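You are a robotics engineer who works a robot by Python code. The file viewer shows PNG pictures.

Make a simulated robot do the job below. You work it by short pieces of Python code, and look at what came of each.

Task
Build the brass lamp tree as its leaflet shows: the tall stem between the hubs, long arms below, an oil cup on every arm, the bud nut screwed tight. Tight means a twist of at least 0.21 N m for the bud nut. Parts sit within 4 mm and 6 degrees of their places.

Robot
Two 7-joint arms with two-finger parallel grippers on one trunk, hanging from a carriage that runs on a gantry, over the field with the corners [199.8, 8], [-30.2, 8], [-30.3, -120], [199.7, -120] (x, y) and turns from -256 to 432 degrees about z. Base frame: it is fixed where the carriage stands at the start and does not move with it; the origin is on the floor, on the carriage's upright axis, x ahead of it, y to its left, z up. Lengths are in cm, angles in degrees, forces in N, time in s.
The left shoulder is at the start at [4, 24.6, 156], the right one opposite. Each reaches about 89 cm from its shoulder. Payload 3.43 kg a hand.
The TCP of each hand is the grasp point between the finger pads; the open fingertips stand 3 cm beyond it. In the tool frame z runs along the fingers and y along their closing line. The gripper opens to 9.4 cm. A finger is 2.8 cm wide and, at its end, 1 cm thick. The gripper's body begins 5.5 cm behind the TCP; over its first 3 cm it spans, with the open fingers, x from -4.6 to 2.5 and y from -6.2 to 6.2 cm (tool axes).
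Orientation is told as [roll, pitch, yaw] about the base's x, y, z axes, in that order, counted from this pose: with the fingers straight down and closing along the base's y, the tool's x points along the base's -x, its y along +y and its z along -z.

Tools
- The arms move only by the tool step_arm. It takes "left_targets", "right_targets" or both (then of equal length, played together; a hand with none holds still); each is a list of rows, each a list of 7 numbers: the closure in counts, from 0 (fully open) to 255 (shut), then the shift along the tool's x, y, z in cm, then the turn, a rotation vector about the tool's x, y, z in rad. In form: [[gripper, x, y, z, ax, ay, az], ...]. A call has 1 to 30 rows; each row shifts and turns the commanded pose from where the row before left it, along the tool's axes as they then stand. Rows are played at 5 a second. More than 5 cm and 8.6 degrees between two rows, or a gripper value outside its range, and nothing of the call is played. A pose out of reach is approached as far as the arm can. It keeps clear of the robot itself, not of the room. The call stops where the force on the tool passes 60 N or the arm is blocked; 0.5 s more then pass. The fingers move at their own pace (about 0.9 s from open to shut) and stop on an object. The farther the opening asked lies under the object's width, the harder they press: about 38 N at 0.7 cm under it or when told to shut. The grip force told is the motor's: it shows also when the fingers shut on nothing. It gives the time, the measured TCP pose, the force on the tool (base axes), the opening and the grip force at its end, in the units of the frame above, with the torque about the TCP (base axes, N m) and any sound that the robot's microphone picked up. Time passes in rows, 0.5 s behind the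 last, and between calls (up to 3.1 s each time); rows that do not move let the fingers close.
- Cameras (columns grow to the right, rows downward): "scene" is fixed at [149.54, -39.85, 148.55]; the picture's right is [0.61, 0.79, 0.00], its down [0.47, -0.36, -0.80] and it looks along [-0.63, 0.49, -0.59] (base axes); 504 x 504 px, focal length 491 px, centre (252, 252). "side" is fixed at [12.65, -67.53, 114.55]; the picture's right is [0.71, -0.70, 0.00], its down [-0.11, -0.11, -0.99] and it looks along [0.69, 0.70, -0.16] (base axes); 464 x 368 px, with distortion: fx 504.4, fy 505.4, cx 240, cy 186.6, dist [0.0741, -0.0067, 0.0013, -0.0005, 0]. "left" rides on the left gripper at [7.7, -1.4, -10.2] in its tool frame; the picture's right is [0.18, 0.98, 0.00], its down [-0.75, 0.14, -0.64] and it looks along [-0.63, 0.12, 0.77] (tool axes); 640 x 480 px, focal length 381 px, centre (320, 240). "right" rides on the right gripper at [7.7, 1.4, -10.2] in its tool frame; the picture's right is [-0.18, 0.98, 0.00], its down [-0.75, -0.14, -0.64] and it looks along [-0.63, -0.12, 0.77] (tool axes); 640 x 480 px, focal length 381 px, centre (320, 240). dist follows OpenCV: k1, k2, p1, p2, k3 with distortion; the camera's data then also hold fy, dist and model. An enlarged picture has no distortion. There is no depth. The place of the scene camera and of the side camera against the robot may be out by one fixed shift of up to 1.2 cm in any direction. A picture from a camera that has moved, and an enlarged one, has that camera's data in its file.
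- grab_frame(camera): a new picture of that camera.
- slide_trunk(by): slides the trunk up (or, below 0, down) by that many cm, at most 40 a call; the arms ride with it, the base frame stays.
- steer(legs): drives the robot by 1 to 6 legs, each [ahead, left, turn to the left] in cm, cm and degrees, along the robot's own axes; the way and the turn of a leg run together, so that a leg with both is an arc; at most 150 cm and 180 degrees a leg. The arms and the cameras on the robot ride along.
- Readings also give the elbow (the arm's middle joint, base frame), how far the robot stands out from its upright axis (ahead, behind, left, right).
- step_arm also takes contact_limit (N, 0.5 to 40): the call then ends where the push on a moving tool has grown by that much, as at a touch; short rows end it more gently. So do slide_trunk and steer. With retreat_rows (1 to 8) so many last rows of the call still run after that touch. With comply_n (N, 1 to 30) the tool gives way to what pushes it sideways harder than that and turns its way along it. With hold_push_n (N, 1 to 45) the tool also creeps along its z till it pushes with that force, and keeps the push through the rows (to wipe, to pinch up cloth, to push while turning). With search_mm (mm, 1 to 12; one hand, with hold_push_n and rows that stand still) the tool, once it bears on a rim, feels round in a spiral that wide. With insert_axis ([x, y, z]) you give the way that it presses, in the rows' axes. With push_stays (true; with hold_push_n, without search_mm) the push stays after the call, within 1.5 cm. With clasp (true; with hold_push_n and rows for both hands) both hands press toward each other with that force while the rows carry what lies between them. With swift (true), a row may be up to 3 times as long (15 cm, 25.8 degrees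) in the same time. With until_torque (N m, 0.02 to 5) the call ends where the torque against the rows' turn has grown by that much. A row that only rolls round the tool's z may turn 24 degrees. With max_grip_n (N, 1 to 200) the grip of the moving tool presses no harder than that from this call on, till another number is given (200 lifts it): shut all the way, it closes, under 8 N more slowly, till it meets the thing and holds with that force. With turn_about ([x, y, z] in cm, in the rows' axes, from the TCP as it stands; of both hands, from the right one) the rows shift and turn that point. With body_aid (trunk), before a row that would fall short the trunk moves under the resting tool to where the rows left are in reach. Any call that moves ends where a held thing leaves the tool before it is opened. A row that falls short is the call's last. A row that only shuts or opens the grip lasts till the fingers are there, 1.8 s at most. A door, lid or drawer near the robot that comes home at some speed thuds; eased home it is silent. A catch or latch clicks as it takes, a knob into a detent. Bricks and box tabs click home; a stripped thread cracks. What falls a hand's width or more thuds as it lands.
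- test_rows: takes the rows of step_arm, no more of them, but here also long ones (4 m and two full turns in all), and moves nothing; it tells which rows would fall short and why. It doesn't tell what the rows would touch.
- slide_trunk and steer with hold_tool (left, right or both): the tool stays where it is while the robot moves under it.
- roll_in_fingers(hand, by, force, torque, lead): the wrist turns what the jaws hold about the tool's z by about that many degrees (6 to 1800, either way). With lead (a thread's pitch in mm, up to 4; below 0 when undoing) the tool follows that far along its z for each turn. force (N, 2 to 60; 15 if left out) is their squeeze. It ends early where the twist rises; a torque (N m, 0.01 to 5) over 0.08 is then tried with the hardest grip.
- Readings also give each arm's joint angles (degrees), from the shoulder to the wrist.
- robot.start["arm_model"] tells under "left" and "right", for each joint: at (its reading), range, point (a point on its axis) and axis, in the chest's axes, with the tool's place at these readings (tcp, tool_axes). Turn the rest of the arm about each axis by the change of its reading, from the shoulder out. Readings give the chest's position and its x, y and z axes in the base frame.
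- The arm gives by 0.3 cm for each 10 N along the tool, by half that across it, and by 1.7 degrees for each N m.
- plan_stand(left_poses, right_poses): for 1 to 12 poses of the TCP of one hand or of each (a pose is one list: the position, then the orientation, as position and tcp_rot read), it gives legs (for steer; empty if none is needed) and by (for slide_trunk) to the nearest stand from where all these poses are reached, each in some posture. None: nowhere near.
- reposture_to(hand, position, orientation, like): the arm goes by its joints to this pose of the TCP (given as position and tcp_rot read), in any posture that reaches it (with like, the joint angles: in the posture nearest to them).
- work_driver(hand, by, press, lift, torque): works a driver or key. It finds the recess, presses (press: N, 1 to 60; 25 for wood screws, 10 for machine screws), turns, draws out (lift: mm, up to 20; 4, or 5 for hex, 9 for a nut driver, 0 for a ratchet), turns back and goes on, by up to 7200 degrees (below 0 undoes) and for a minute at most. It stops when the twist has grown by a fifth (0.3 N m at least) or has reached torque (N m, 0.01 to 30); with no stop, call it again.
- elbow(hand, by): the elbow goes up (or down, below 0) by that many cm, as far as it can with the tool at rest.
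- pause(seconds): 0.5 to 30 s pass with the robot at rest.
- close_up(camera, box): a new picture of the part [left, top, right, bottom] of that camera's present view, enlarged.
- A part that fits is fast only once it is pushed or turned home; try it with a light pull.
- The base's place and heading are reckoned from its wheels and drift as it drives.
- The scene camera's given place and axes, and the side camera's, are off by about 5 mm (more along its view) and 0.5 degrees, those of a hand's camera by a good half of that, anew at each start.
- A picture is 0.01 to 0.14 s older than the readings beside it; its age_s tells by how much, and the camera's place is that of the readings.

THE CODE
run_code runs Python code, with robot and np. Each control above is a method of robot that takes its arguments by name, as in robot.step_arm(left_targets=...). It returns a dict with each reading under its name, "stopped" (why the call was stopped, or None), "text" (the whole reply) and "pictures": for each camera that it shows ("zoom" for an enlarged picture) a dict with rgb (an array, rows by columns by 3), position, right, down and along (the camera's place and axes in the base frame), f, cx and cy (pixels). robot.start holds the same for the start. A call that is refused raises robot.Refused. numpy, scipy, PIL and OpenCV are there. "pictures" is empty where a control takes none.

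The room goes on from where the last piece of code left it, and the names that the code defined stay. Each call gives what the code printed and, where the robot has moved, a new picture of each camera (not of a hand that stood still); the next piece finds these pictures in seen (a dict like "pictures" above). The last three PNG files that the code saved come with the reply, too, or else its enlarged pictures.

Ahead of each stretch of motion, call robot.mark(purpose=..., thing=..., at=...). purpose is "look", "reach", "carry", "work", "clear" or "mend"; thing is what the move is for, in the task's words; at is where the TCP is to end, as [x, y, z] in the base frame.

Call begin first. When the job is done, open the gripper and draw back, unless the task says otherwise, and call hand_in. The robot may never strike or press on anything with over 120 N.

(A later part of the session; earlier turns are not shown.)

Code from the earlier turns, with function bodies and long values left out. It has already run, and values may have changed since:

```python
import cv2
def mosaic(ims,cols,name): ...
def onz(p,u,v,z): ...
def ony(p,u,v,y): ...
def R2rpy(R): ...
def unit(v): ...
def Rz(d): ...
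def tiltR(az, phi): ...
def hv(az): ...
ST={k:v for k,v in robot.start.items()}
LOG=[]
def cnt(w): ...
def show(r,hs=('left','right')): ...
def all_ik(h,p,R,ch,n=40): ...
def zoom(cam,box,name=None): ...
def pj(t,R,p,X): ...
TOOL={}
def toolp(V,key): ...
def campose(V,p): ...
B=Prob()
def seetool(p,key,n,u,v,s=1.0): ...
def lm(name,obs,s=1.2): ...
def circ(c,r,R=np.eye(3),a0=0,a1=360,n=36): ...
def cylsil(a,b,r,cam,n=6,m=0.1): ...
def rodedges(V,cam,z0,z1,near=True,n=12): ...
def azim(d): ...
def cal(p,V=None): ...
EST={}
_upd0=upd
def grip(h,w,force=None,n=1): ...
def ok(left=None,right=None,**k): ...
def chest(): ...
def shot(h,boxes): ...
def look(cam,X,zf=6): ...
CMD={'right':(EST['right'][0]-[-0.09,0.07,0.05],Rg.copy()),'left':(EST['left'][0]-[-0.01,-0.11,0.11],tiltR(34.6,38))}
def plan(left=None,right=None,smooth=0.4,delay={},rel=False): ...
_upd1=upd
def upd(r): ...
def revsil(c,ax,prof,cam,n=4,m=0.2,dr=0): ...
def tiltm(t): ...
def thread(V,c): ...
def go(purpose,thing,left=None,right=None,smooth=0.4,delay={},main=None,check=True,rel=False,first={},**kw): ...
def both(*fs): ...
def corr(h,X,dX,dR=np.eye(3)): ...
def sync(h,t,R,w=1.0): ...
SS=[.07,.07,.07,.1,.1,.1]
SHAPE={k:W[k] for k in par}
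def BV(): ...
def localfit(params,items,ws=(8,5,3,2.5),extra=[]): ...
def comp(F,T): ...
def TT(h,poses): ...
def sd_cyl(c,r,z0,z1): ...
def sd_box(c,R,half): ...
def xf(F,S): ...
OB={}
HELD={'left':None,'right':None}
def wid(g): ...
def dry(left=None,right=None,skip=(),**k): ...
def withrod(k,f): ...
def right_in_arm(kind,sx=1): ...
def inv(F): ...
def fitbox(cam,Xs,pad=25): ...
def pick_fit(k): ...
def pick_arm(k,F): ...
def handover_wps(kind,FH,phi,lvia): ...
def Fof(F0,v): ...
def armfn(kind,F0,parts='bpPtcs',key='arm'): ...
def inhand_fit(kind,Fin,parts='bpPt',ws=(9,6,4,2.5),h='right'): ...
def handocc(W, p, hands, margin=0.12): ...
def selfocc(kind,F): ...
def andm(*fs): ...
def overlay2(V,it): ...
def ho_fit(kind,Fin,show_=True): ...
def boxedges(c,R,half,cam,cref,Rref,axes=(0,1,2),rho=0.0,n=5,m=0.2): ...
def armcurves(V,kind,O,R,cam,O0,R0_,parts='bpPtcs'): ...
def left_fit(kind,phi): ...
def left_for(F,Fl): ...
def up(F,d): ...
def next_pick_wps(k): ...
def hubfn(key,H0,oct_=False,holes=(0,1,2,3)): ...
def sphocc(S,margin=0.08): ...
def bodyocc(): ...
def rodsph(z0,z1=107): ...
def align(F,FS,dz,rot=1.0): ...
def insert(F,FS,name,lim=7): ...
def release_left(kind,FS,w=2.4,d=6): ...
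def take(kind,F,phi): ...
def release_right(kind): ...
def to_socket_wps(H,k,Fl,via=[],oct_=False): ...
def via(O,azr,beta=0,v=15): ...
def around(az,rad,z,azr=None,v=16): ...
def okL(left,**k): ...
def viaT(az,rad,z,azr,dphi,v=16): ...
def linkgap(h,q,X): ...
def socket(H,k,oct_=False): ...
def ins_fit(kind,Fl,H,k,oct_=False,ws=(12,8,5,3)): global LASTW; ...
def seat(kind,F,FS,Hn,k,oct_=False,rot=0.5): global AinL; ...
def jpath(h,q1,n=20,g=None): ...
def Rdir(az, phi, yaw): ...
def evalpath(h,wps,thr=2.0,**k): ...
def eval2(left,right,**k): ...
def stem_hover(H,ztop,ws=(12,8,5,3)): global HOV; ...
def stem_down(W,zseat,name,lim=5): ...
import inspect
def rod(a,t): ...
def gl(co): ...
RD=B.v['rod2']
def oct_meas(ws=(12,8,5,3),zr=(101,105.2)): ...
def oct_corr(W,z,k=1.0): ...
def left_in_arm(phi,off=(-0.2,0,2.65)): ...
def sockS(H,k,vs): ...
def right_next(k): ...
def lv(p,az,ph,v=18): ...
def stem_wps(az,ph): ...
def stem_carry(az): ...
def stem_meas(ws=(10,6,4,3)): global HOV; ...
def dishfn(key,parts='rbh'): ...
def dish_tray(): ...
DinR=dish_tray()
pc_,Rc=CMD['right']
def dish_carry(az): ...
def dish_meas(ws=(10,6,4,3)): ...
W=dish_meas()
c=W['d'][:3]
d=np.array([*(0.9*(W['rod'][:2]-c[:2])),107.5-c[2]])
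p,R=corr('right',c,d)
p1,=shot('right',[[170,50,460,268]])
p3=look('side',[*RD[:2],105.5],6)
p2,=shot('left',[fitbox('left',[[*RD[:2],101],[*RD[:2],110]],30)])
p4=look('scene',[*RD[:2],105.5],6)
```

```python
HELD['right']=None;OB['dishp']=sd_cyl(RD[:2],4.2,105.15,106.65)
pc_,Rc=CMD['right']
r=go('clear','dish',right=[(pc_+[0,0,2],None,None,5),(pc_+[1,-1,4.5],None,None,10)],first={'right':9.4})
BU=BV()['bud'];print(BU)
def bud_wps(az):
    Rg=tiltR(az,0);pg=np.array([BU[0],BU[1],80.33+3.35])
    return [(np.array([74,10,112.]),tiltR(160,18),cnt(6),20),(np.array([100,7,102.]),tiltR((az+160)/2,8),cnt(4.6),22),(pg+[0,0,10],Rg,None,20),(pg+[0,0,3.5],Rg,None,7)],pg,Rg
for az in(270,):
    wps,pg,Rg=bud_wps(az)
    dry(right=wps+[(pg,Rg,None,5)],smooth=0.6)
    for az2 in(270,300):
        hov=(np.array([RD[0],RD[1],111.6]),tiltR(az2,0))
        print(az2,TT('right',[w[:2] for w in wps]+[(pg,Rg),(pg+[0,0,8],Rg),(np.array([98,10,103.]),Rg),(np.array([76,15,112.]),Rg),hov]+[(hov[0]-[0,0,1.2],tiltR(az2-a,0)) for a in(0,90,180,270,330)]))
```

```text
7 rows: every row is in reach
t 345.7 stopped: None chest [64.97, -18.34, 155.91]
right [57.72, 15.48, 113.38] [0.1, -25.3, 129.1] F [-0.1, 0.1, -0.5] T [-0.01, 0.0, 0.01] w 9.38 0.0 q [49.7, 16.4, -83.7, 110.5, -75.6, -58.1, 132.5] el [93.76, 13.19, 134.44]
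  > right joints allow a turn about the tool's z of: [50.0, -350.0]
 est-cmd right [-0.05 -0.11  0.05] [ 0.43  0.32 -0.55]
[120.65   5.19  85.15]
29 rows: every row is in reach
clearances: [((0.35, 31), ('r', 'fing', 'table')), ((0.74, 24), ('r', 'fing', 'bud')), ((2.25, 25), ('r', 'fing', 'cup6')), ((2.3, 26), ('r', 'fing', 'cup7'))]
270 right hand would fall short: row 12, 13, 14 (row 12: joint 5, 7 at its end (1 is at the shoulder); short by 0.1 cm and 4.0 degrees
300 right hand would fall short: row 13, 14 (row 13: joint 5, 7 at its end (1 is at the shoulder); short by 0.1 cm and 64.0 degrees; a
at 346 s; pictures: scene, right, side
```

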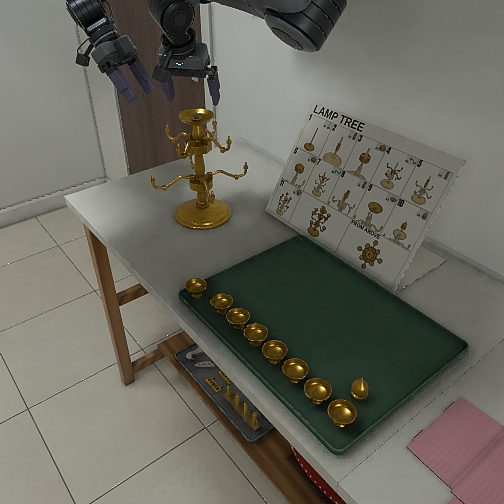

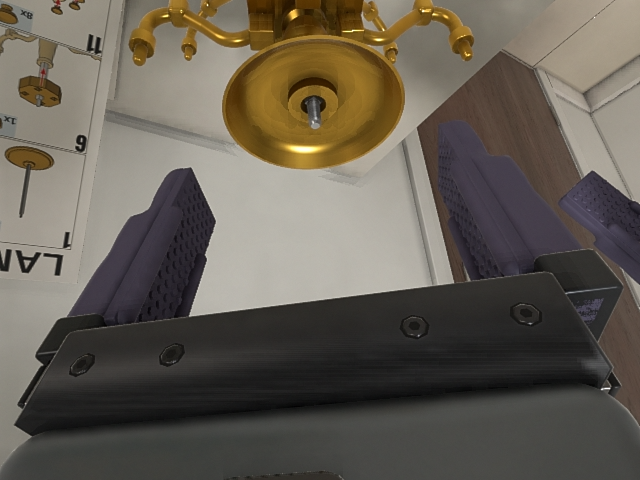

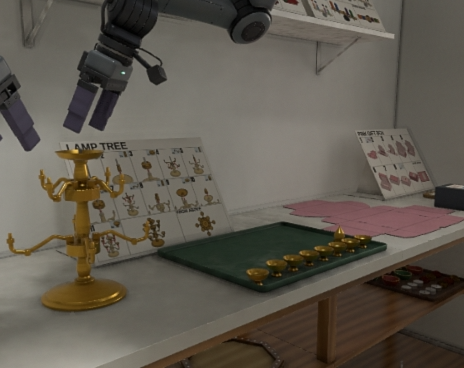

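```python
for dz in(0,6):
    ch=(chest()[0]+[0,0,dz],chest()[1])
    for z in(111.6,109.3):
        print('dz',dz,'z',z)
        for q,el in all_ik('right',np.array([RD[0],RD[1],z]),tiltR(250,0),ch,60): print('   ',np.round(q),np.round(el))
for az2 in(390,420):
    hov=(np.array([RD[0],RD[1],111.6]),tiltR(az2,0))
    print(az2,TT('right',[w[:2] for w in wps]+[(pg,Rg),(pg+[0,0,8],Rg),(np.array([98,10,103.]),tiltR(310,0)),(np.array([76,15,112.]),tiltR(370,0)),hov]+[(hov[0]-[0,0,1.2],tiltR(az2-a,0)) for a in(0,90,180,270,300,330)]))
```

```text
dz 0 z 111.6
    [   2.  -19.  -23.   93.  -52. -111.  -80.] [ 77.  -9. 124.]
    [   6.   -8.  -40.   97.   -9. -107. -107.] [ 82.  -7. 123.]
    [  16.   -2.  -58.   95.   40. -109. -136.] [ 85.  -2. 124.]
    [  75.   -0. -106.   89.  -74.  -14.   24.] [ 83.  20. 146.]
    [ 68.   1. -96.  87. -82. -22.  20.] [ 84.  19. 143.]
dz 0 z 109.3
    [   4.  -21.  -19.   87.  -67. -110.  -68.] [ 76.  -8. 125.]
    [   4.  -13.  -30.   92.  -38. -105.  -87.] [ 80.  -8. 123.]
    [   8.   -5.  -46.   94.   10. -104. -118.] [ 83.  -6. 123.]
    [  80.   -3. -116.   88.  -65.   -9.   26.] [ 82.  20. 149.]
    [  18.   -3.  -64.   89.   59. -108. -150.] [ 84.  -1. 124.]
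    [ 63.   1. -94.  83. -82. -26.  16.] [ 84.  18. 140.]
dz 6 z 111.6
    [  93.  -19. -144.   87.  -35.    5.   42.] [ 74.  18. 161.]
    [   8.  -15.  -24.   80.  -70. -101.  -60.] [ 79.  -6. 130.]
    [  88.  -13. -135.   86.  -45.    1.   35.] [ 77.  19. 158.]
    [  5.  -9. -35.  88. -30. -98. -90.] [ 82.  -7. 129.]
    [  15.   -6.  -60.   82.   65. -101. -160.] [ 82.  -3. 130.]
    [  69.   -2. -109.   81.  -69.  -18.   17.] [ 83.  18. 149.]
    [ 62.   0. -99.  79. -75. -26.  12.] [ 84.  17. 146.]
    [ 54.   1. -87.  77. -82. -36.   7.] [ 85.  15. 142.]
dz 6 z 109.3
    [  89.  -20. -145.   83.  -35.    4.   41.] [ 74.  18. 159.]
    [ 14. -12. -29.  72. -80. -93. -44.] [ 80.  -2. 131.]
    [  75.   -7. -123.   79.  -57.   -9.   23.] [ 80.  19. 152.]
    [   6.   -6.  -41.   86.   -8.  -94. -106.] [ 83.  -7. 129.]
    [  62.   -1. -104.   76.  -70.  -23.   11.] [ 83.  17. 146.]
    [ 46.   1. -80.  72. -82. -44.  -2.] [ 85.  12. 139.]
    [ 53.   1. -90.  73. -78. -35.   3.] [ 84.  14. 141.]
390 right hand would fall short: row 14, 15 (row 14: joint 5, 7 at its end (1 is at the shoulder); short by 0.2 cm and 4.0 degrees; an
420 right hand would fall short: row 15 (row 15: joint 5, 7 at its end (1 is at the shoulder); short by 0.2 cm and 4.0 degrees; anothe
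at 346 s; pictures: scene, side
```

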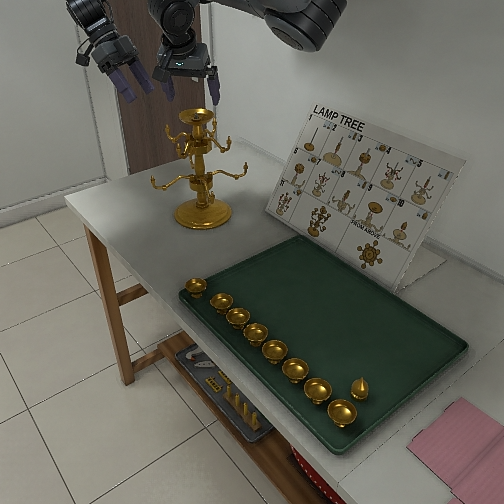

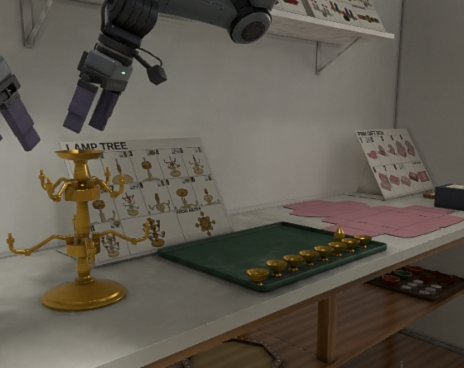

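```python
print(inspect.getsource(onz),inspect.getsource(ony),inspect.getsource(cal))
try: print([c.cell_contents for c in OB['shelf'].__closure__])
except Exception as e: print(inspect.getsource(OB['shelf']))
pa=zoom('side',[0,0,232,184]);pb=zoom('side',[232,0,464,184])
```

```text
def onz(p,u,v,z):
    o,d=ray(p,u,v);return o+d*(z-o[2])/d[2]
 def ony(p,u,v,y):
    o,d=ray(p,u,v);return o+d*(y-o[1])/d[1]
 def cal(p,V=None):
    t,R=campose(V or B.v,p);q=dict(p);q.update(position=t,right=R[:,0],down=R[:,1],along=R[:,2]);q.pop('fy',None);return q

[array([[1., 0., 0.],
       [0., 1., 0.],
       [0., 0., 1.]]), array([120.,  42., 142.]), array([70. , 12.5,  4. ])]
at 346 s; pictures: 1186_zoom.png, 1187_zoom.png
```

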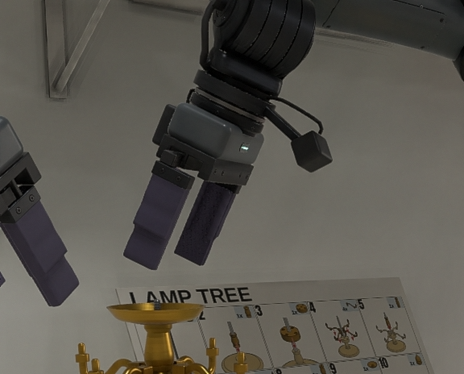

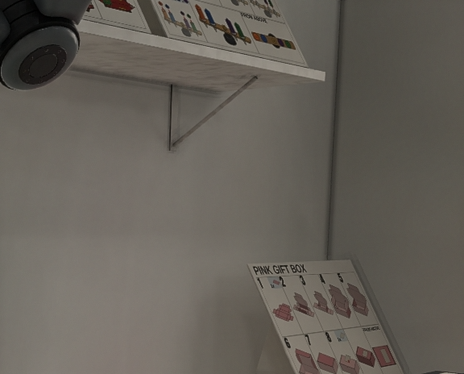

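```python
q=cal(pb)
for wy in(50,53,56):
    b=ony(q,171,86,wy);print(wy,b,[onz(q,u,v,b[2]) for u,v in((324,81),(130,42),(85,32))])
print(ony(cal(pa),52,98,53))
```

```text
50 [167.85  50.   139.11] [array([180.52,  26.43, 139.11]), array([127.36,  26.53, 139.11]), array([117.51,  26.09, 139.11])]
53 [171.8   53.   139.75] [array([184.79,  28.83, 139.75]), array([130.28,  28.93, 139.75]), array([120.18,  28.48, 139.75])]
56 [175.75  56.   140.39] [array([189.06,  31.23, 140.39]), array([133.19,  31.33, 140.39]), array([122.84,  30.87, 140.39])]
[ 62.75  53.   127.95]
at 346 s; pictures: none, as the robot has not moved
```

```python
OB['shelf']=sd_box(np.array([120.,41,142]),np.eye(3),np.array([70,12.5,4]))
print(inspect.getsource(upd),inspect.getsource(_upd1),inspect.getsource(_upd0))
r=go('reach','bud nut',right=wps,smooth=0.6)
p1,=shot('right',[[230,60,410,195]]);p2=look('scene',BU-[0,0,2.5],6);p3=look('side',BU-[0,0,2.5],6)
mosaic([p1['rgb'],p2['rgb'],p3['rgb']],3,'a.png')
```

```text
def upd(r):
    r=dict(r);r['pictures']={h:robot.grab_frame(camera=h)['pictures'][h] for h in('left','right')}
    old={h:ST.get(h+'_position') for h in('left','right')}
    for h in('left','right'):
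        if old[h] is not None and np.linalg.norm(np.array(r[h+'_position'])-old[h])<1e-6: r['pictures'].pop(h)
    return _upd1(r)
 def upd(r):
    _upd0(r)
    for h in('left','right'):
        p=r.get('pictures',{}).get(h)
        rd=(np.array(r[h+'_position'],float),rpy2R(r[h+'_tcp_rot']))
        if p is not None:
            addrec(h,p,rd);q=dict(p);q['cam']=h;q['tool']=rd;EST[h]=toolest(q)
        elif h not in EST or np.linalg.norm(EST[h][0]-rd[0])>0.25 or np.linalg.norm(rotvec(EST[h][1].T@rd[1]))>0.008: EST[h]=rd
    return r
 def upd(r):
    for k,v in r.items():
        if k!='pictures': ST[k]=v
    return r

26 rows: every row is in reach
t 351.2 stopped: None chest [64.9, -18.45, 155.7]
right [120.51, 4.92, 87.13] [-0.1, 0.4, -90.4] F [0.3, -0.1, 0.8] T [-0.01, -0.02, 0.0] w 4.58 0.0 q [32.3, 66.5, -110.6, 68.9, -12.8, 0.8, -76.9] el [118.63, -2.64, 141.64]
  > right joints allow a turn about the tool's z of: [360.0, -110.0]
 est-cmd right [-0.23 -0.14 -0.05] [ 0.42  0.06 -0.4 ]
at 351 s; pictures: scene, right, side, a.png
```

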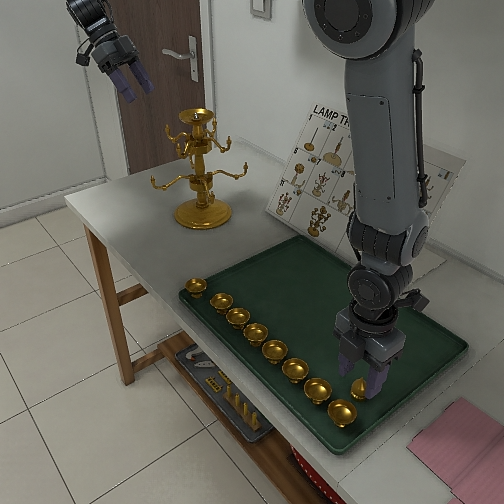

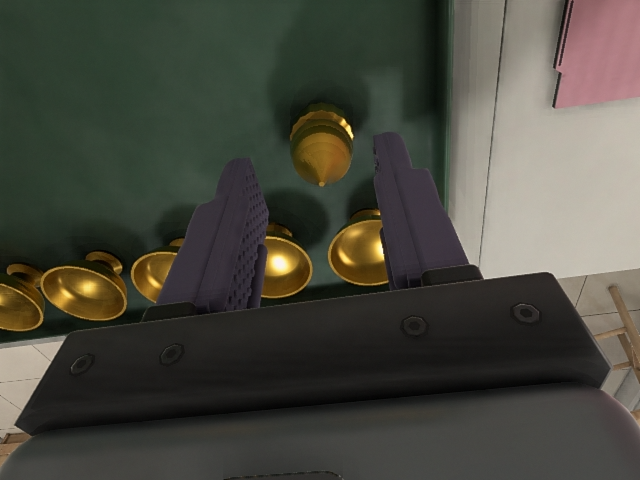

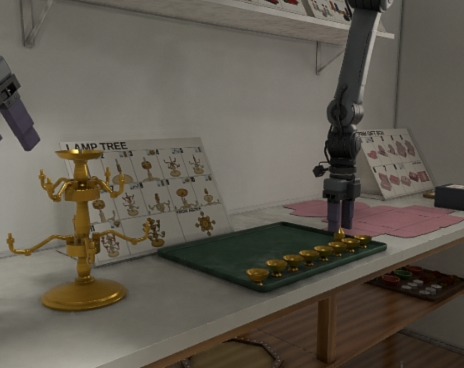

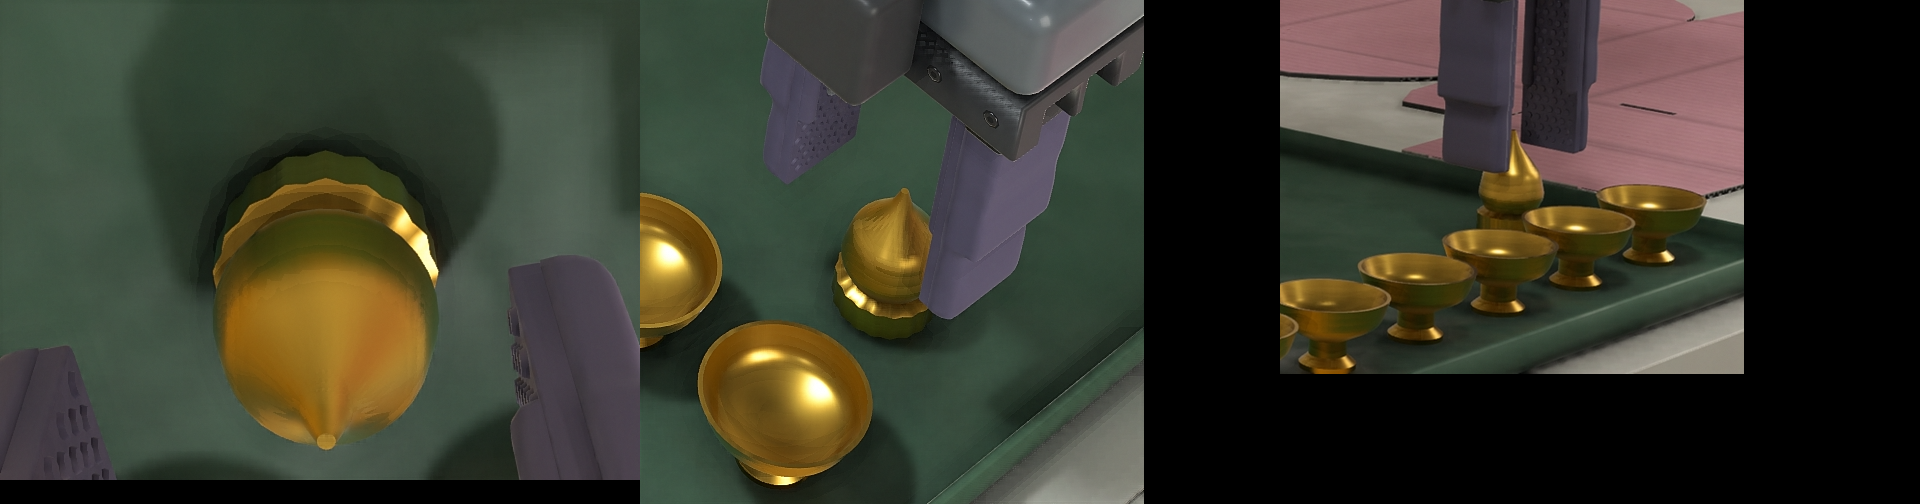

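```python
def budfn(key,B0,parts='fFbct'):
    def f(V,cam):
        v=V[key];R=tiltm(v[3:5]);ax=R[:,2];c=v[:3];rf,hf_,hb,rb,r1,r2,ht=V['budd'];a=azim(cam-B0);cs=[]
        if 'f' in parts: cs+=[circ(c,rf,R,a-70,a+70,18)]
        if 'F' in parts: cs+=[circ(c+hf_*ax,rf,R,a-70,a+70,18)]
        if 's' in parts: cs+=cylsil(c+0.15*ax,c+0.85*ax,rf,cam,6,0)
        if 'b' in parts:
            m=c+hb*ax;d=cam-m;D=np.linalg.norm(d);e=d/D;u=unit(np.cross(ax,e));w=np.cross(e,u);Rs=np.stack([u,w,e],1)
            cc=m+e*rb*rb/D;rr=rb*np.sqrt(1-rb*rb/D/D);cs+=[circ(cc,rr,Rs,-18,22,8),circ(cc,rr,Rs,158,198,8)]
        if 'c' in parts: cs+=revsil(c,ax,[((3.3,r1),(4.5,r2))],cam,8,0.05)
        if 't' in parts: cs+=[circ(c+ht*ax,0.09,R,a+100,a+260,6)]
        return cs
    return f
kr=p1['key'];oc=andm(handocc(None,None,[('right',TOOL[kr],ST['right_grip_width'])],0.15),bodyocc())
B0=np.array([BU[0],BU[1],80.33])
its=[(p1,budfn('b',B0,'fFbt'),oc),(p2,budfn('b',B0,'fFbct'),oc),(p3,budfn('b',B0,'bct'),oc)]
W=localfit({kr:(np.zeros(6),SS),'b':([*B0,0,0],[.2,.2,.02,.1,.1]),'budd':([1.38,1.0,2.15,1.32,0.82,0.2,4.8],[.1,.2,.3,.1,.2,.1,.2])},its,ws=(12,8,5,3,2.5))
mosaic([overlay2(W,it) for it in its],3,'a.png');EST['right']=toolp(W,kr);print(EST['right'][0],R2rpy(EST['right'][1]))
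```

```text
edges n/rms px: [(49, 1.15), (61, 1.13), (25, 1.15)]
  R124 [-0.   -0.17 -0.08 -0.05  0.03 -0.  ] [0.01 0.03 0.05 0.1  0.09 0.1 ]
  b [120.67   5.22  80.4    0.05   0.  ] [0.01 0.01 0.02 0.09 0.08]
  budd [1.32 0.96 1.97 1.36 0.88 0.13 4.76] [0.01 0.02 0.04 0.01 0.02 0.02 0.03]
[120.42   4.89  87.05] [ -0.09   0.37 -90.4 ]
at 351 s; pictures: a.png
```

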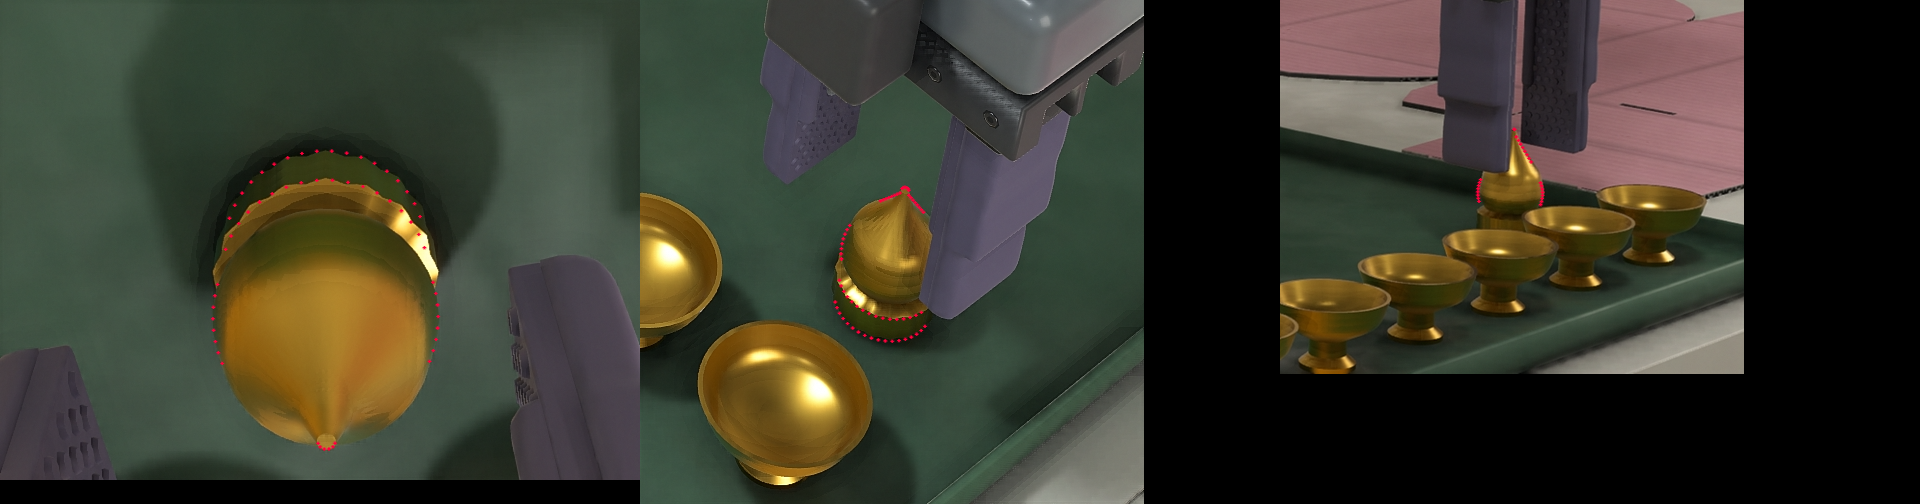

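```python
SHAPE['budd']=W['budd'].copy();B0=np.array([*W['b'][:2],80.33])
sync('right',EST['right'][0],CMD['right'][1],1.0)
pg=B0+[0,-0.03,3.35];Rg=tiltR(270,0)
OB['bud']=sd_cyl(B0[:2],1.42,80,85.1)
dry(right=[(pg,Rg,None,4)],rel=True)
r=go('reach','bud nut',right=[(pg,Rg,None,4)],rel=True,contact_limit=4)
p1,=shot('right',[[220,100,420,270]]);p2=look('scene',B0+[0,0,2.5],6);p3=look('side',B0+[0,0,2.5],6)
mosaic([p1['rgb'],p2['rgb'],p3['rgb']],3,'a.png');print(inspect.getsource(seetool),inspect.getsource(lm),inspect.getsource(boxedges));print({k:v for k,v in B.v.items() if len(k)<5 and not k[0] in 'LR'})
```

```text
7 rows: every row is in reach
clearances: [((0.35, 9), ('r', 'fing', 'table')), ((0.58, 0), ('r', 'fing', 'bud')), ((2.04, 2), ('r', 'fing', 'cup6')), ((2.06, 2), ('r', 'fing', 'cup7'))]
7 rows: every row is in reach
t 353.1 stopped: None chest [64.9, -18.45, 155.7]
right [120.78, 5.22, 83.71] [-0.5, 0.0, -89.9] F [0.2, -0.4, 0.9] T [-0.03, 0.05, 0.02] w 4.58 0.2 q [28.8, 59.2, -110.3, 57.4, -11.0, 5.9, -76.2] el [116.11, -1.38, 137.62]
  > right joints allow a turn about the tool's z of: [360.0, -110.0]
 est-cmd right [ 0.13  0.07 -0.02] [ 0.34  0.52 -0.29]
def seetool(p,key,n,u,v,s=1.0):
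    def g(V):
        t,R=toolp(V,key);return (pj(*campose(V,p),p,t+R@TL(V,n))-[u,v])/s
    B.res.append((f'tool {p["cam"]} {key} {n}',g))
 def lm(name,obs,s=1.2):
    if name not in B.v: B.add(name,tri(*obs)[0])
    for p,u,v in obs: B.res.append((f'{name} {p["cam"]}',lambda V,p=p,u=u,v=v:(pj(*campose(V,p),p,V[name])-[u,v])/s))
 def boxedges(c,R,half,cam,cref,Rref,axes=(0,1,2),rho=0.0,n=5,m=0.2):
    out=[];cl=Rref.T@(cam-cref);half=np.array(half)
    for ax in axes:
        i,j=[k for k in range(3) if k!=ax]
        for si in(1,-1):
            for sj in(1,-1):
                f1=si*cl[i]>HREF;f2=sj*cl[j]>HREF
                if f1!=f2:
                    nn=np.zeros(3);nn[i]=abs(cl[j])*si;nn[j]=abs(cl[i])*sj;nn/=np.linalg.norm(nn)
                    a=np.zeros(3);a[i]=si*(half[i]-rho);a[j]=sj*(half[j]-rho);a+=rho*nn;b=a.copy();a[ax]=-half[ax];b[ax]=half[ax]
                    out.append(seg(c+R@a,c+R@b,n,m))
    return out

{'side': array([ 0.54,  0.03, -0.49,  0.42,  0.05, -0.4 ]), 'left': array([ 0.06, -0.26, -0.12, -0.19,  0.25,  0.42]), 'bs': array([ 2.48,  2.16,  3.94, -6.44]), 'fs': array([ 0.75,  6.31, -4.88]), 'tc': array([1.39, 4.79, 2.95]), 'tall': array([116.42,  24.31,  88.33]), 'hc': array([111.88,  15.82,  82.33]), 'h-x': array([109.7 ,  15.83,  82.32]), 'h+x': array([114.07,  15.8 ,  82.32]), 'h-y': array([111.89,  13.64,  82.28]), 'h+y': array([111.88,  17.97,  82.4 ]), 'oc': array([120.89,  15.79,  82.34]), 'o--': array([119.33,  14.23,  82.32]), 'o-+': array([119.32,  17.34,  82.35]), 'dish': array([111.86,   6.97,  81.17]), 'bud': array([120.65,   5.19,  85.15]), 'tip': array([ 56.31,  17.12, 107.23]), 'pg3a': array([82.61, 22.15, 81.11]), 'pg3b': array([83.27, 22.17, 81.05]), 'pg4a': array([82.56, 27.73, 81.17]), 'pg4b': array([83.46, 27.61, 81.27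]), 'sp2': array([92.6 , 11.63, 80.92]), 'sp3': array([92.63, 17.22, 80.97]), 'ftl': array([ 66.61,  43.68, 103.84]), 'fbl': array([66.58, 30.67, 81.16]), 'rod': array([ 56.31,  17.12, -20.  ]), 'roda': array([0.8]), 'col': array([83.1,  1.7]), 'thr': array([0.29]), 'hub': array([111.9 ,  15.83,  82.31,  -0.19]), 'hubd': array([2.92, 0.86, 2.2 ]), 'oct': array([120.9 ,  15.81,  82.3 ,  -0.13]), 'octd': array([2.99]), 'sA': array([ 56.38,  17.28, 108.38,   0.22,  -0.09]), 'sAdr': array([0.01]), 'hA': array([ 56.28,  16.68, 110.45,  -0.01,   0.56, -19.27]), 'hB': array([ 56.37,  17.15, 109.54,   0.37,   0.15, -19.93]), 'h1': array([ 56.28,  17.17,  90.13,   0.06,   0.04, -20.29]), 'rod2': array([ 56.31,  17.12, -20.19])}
at 353 s; pictures: scene, right, side, a.png
```

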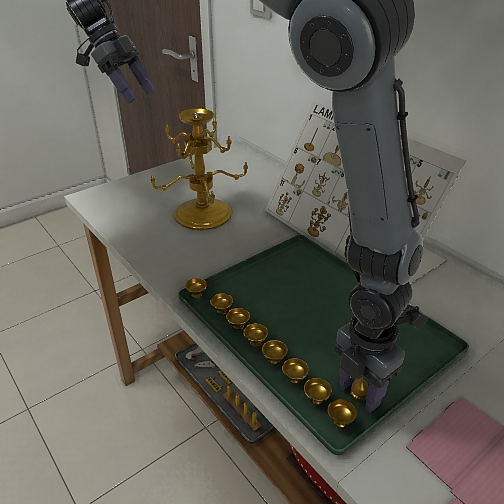

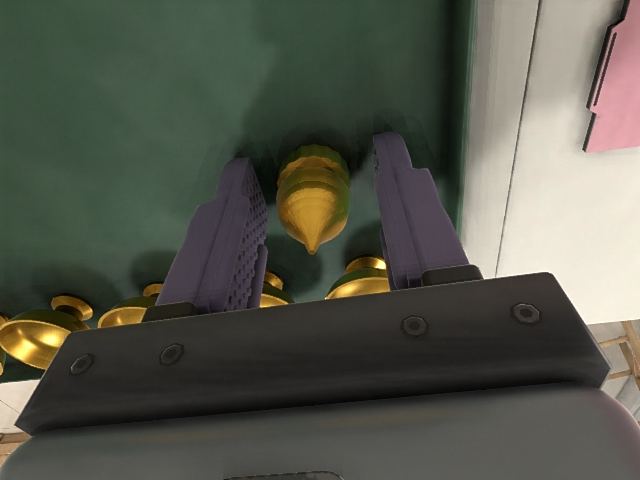

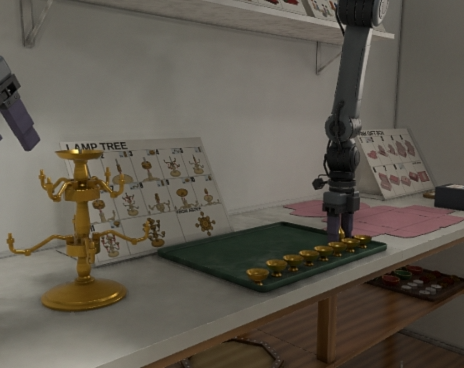

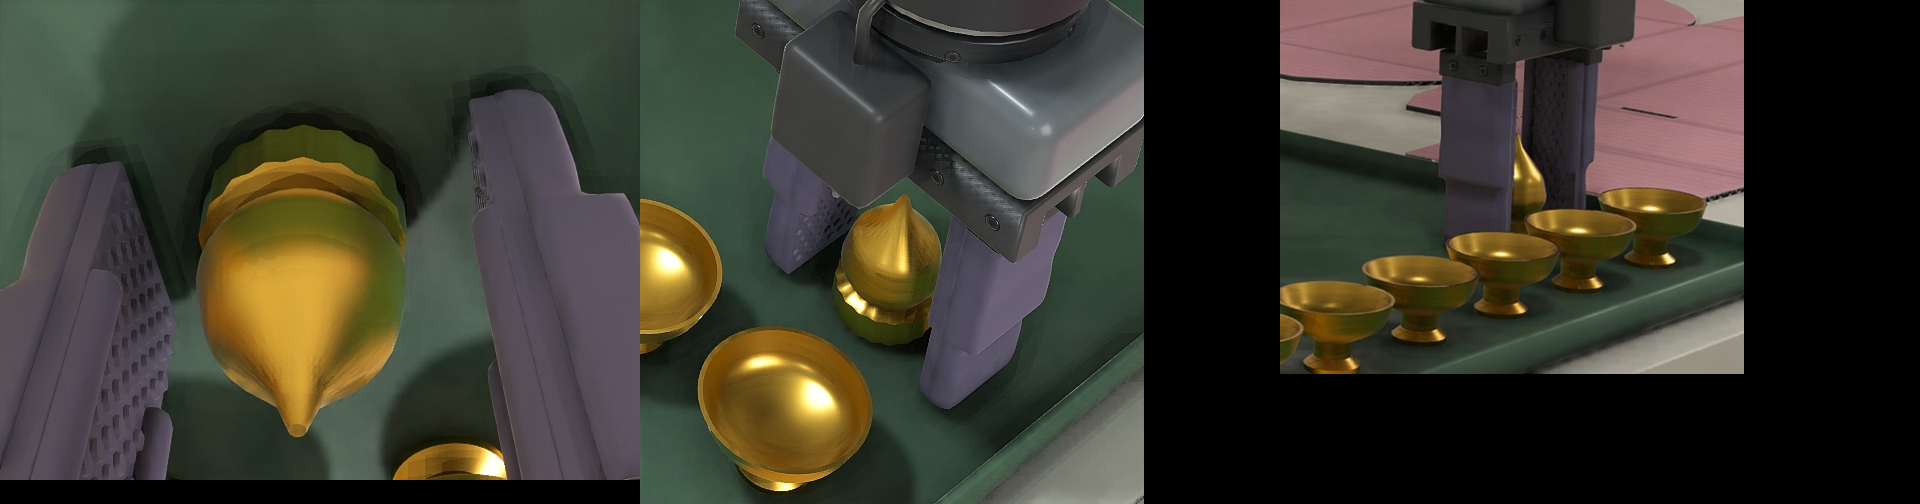

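```python
def refine(p,u,v,r=7):
    g=cv2.cvtColor(p['rgb'],cv2.COLOR_RGB2GRAY).astype(float);return u,v
kr=p1['key'];w_=ST['right_grip_width']
oc=andm(handocc(None,None,[('right',TOOL[kr],w_)],0.15),bodyocc())
def budfn(key,B0,parts='fFbct'):
    def f(V,cam):
        v=V[key];R=tiltm(v[3:5]);ax=R[:,2];c=v[:3];rf,hf_,hb,rb,r1,r2,ht,r0=V['budd'];a=azim(cam-B0);cs=[]
        if 'f' in parts: cs+=[circ(c,r0,R,a-70,a+70,24)]
        if 'F' in parts: cs+=[circ(c+hf_*ax,rf,R,a-75,a+75,26)]
        if 's' in parts: cs+=cylsil(c+0.15*ax,c+0.85*ax,rf,cam,6,0)
        if 'b' in parts:
            m=c+hb*ax;d=cam-m;D=np.linalg.norm(d);e=d/D;u=unit(np.cross(ax,e));w=np.cross(e,u);Rs=np.stack([u,w,e],1)
            cc=m+e*rb*rb/D;rr=rb*np.sqrt(1-rb*rb/D/D);cs+=[circ(cc,rr,Rs,-8,22,8),circ(cc,rr,Rs,158,188,8)]
        if 'c' in parts: cs+=revsil(c,ax,[((3.3,r1),(4.5,r2))],cam,8,0.05)
        if 't' in parts: cs+=[circ(c+ht*ax,0.08,R,a+80,a+280,8)]
        return cs
    return f
its=[(p1,budfn('b',B0,'fFsbt'),oc),(p2,budfn('b',B0,'fFsbt'),oc),(p3,budfn('b',B0,'bc'),oc)]
bs=B.v['bs'];fsv=B.v['fs'];yf=fsv[1]-(9.4-w_)/2
marks=[(p2,[-bs[0],bs[1],bs[3]],937-640,177.5),(p2,[-bs[0],bs[2],bs[3]],992-640,222),(p2,[-bs[0],-bs[2],bs[3]],757.5-640,31),(p3,[fsv[0],-yf,fsv[2]],1452-1280,65),(p3,[-fsv[0],-yf,fsv[2]],1483-1280,70)]
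def mk(V):
    t,R=toolp(V,kr);return np.concatenate([(pj(*campose(V,p),p,t+R@np.array(x))-[u,v])/1.2 for p,x,u,v in marks])
W=localfit({kr:(np.zeros(6),SS),'b':([*B0,0,0],[.2,.2,.01,.05,.05]),'budd':([1.38,1.0,2.05,1.35,0.88,0.13,4.82,1.38],[.1,.2,.3,.1,.2,.1,.2,.1])},its,ws=(10,7,5,3),extra=[('m',mk)])
print(mk(W)*1.2);mosaic([overlay2(W,it) for it in its],3,'a.png');EST['right']=toolp(W,kr)
BinR=comp(inv(EST['right']),(W['b'][:3],tiltm(W['b'][3:5])));print(BinR[0],BinR[1][:,2],EST['right'][0],R2rpy(EST['right'][1]))
```

```text
edges n/rms px: [(81, 1.3), (57, 1.14), (16, 0.68)]
  R125 [-0.   -0.06 -0.02 -0.05  0.08  0.02] [0.01 0.02 0.02 0.09 0.07 0.09]
  b [120.68   5.21  80.34   0.02  -0.  ] [0.01 0.01 0.01 0.05 0.05]
  budd [1.43 1.24 2.02 1.37 0.91 0.17 4.83 1.26] [0.01 0.02 0.05 0.01 0.03 0.03 0.02 0.01]
[-0.88 -0.84 -0.31  0.13 -0.16 -0.61  1.37 -0.47 -0.05 -0.21]
[ 0.04 -0.1   3.3 ] [-0.   -0.01 -1.  ] [120.8    5.18  83.65] [ -0.52  -0.07 -89.87]
at 353 s; pictures: a.png
```

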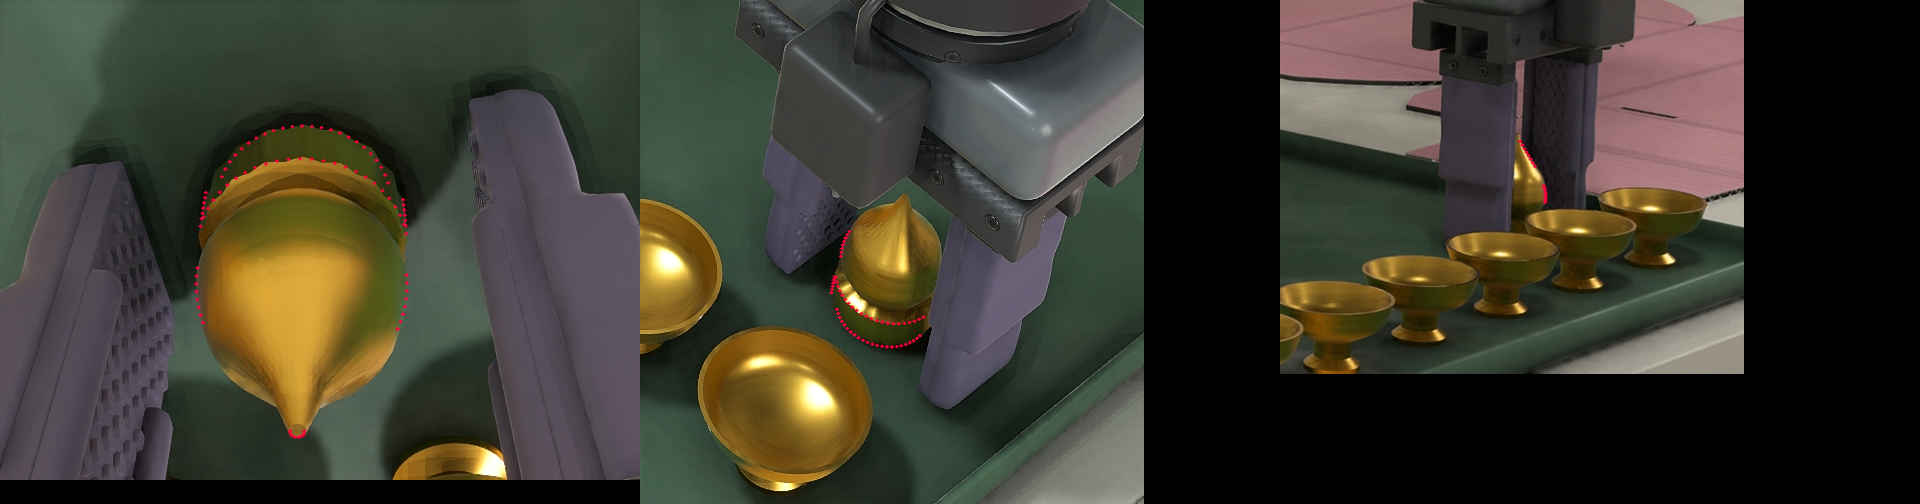

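```python
SHAPE['budd']=W['budd'].copy()
r=grip('right',None,25);OB.pop('bud')
def slide(dz,purpose,thing,h='right'):
    robot.mark(purpose=purpose,thing=thing,at=[round(float(x),2) for x in EST[h][0]+[0,0,dz]])
    e0={k:EST[k][0].copy() for k in EST};z0=ST['chest position'][2]
    r=upd(robot.slide_trunk(by=dz));LOG.append({k:v for k,v in r.items() if k!='pictures'})
    for k in CMD: CMD[k]=(CMD[k][0]+[0,0,dz],CMD[k][1]);print(' est-cmd',k,EST[k][0]-CMD[k][0])
    show(r,['left','right']);return r
BinR=(np.array([0.04,0,3.3]),tiltR(270,0).T)
HELD['right']=xf(BinR,np.array([[0,0,1.0,1.0],[0,0,2.1,1.4],[1,0,0.4,0.4],[-1,0,0.4,0.4],[0,1,0.4,0.4],[0,-1,0.4,0.4]]))
r=slide(6,'carry','bud nut')
pc_,Rc=CMD['right']
def bud_carry(az):
    hov=np.array([RD[0],RD[1],107.25+1.0+3.3]);Rh=tiltR(az,0)
    return [(np.array([100,9,103.]),tiltR(270+(az-270)*0.3,0),None,20),(np.array([76,14,112.5]),tiltR(270+(az-270)*0.65,0),None,22),(hov+[2.5,0,1.0],tiltR(az-5,0),None,16),(hov,Rh,None,6)]
for az in(360,390,420):
    w_=bud_carry(az);print(az,ok(right=w_,smooth=0.6),TT('right',[w[:2] for w in w_]+[(w_[-1][0]-[0,0,1.2],tiltR(az-a,0)) for a in(0,90,180,270,300,330)]))
```

```text
t 354.4 stopped: None chest [64.9, -18.45, 155.7]
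right [120.73, 5.24, 83.71] [0.0, -0.2, -89.9] F [-1.0, 1.1, 1.3] T [-0.01, 0.01, -0.03] w 2.69 22.2 q [29.1, 59.2, -110.3, 57.6, -11.5, 5.2, -76.1] el [116.11, -1.38, 137.62]
  > right joints allow a turn about the tool's z of: [360.0, -110.0]
 est-cmd right [0.05 0.09 0.  ] [ 0.08  0.09 -0.23]
 est-cmd right [ 0.08  0.03 -0.13]
 est-cmd left [0.18 0.08 0.12]
t 355.7 stopped: None chest [64.91, -18.36, 161.84]
left [41.17, 10.02, 117.06] [0.3, -34.7, 25.0] F [-0.2, 0.6, 0.5] T [0.02, 0.02, -0.01] w 5.97 0.0 q [32.4, 75.2, -77.9, 125.5, -27.9, -13.5, 46.0] el [8.01, -11.93, 152.39]
right [120.86, 5.1, 89.53] [0.0, -0.2, -89.9] F [-0.1, 0.1, -1.8] T [-0.02, 0.01, -0.02] w 2.69 22.6 q [29.4, 58.6, -111.4, 57.1, -10.9, 5.5, -75.4] el [115.77, -1.38, 143.87]
360 every row is in reach right hand would fall short: row 9, 10 (row 9: joint 5, 7 at its end (1 is at the shoulder); short by 0.1 cm and 18.0 degrees; ano
390 every row is in reach right hand would fall short: row 10 (row 10: joint 5, 7 at its end (1 is at the shoulder); short by 0.1 cm and 18.0 degrees; anoth
420 every row is in reach every row is in reach
at 356 s; pictures: scene, right, left, side
```

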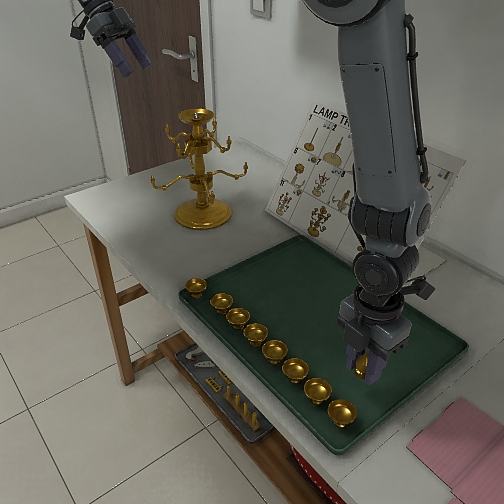

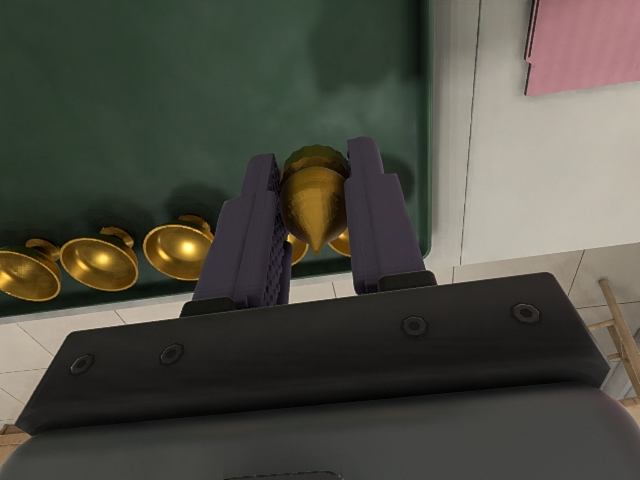

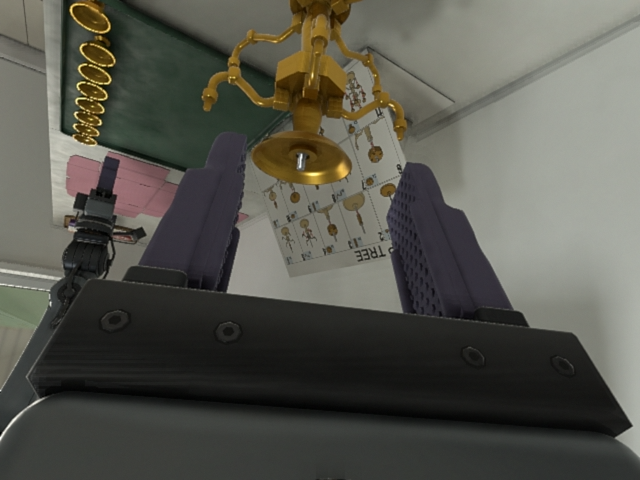

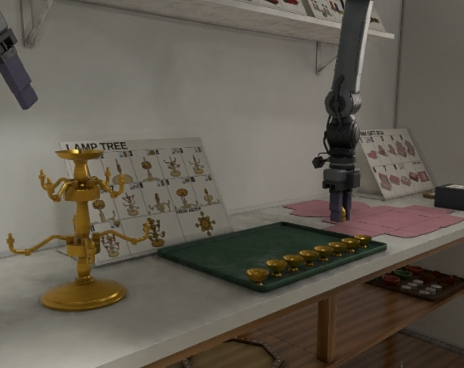

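```python
w_=bud_carry(400)
print(ok(right=w_,smooth=0.6),TT('right',[w[:2] for w in w_]+[(w_[-1][0]-[0,0,1.2],tiltR(400-a,0)) for a in(0,90,180,270,290)]))
rows,S=plan(right=w_,smooth=0.6)
for k in range(2,len(S['right']),3):
    p,R,_=S['right'][k];sol=all_ik('right',p,R,chest(),25)
    print(k,np.round(p),[(round(float(OB['shelf'](el[None])[0])-7.5,1),int(q[4])) for q,el in sol])
dry(right=w_,smooth=0.6)
```

```text
every row is in reach every row is in reach
2 [116.   6.  93.] [(25.8, 35), (35.1, -1), (40.0, -38), (40.4, -46), (39.7, -48), (35.0, -41), (32.7, -37), (16.9, -3), (29.1, -30), (23.1, -17), (26.4, -24)]
5 [106.   8.  99.] [(32.4, 50), (37.5, 29), (41.3, -7), (42.5, -29), (43.3, -49), (43.6, -58), (40.6, -57), (36.2, -50), (17.3, -18), (29.8, -40), (24.6, -31)]
8 [ 95.  10. 105.] [(40.3, 79), (44.2, 46), (41.9, -80), (35.7, -73), (33.7, -69), (25.9, -56), (18.0, -42)]
11 [ 83.  13. 110.] [(40.1, -79), (44.3, -26), (44.2, 4), (40.9, 47), (36.7, 74), (8.9, -58), (18.2, -80)]
14 [ 72.  15. 112.] [(37.5, -78), (38.7, -57), (39.1, -25), (32.8, 44), (29.9, 60), (24.9, 81), (4.1, -70), (7.6, -82)]
17 [ 63.  16. 113.] [(32.6, -82), (33.6, -31), (32.2, 4), (27.9, 47), (24.3, 70), (3.3, -60), (5.1, -82)]
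20 [ 57.  17. 112.] [(27.9, -82), (29.3, -56), (8.0, -45), (22.8, 80), (27.4, 37)]
23 rows: every row is in reach
clearances: [((1.0, 22), ('r', 'held', 'rod')), ((1.53, 23), ('r', 'fing', 'rod')), ((1.6, 25), ('r', 'held', 'dishp')), ((1.9, 25), ('r', 'fing', 'dishp'))]
at 356 s; pictures: scene, side
```

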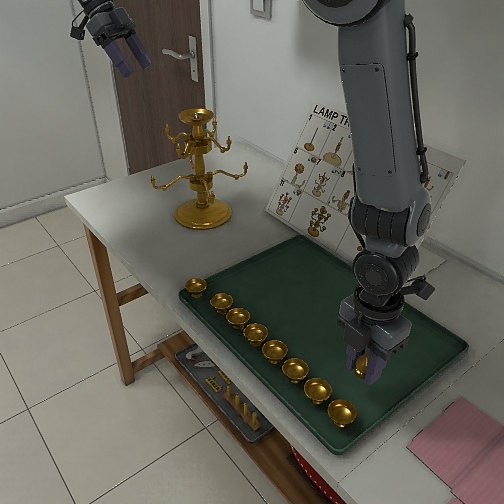

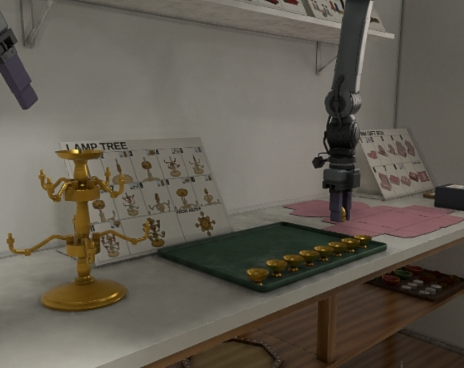

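```python
r=go('carry','bud nut',right=w_,smooth=0.6)
X=np.array([*RD[:2],109])
p1,=shot('right',[[170,20,470,260]]);p2,=shot('left',[fitbox('left',[[*RD[:2],104],[*RD[:2],114]],25)]);p3=look('side',X,6);p4=look('scene',X,6)
mosaic([p1['rgb'],p2['rgb'],p3['rgb'],p4['rgb']],2,'a.png')
```

```text
23 rows: every row is in reach
t 360.8 stopped: None chest [64.97, -18.47, 161.77]
right [56.53, 17.27, 111.8] [0.4, 0.1, 39.7] F [0.0, 0.5, -1.8] T [0.01, 0.04, 0.01] w 2.69 22.6 q [69.8, -1.2, -109.3, 81.7, -68.2, -17.6, -132.1] el [82.97, 18.58, 149.17]
  > right joints allow a turn about the tool's z of: [310.0, -60.0]
 est-cmd right [0.15 0.2  0.24] [ 0.27  0.31 -0.35]
at 361 s; pictures: scene, right, side, a.png
```

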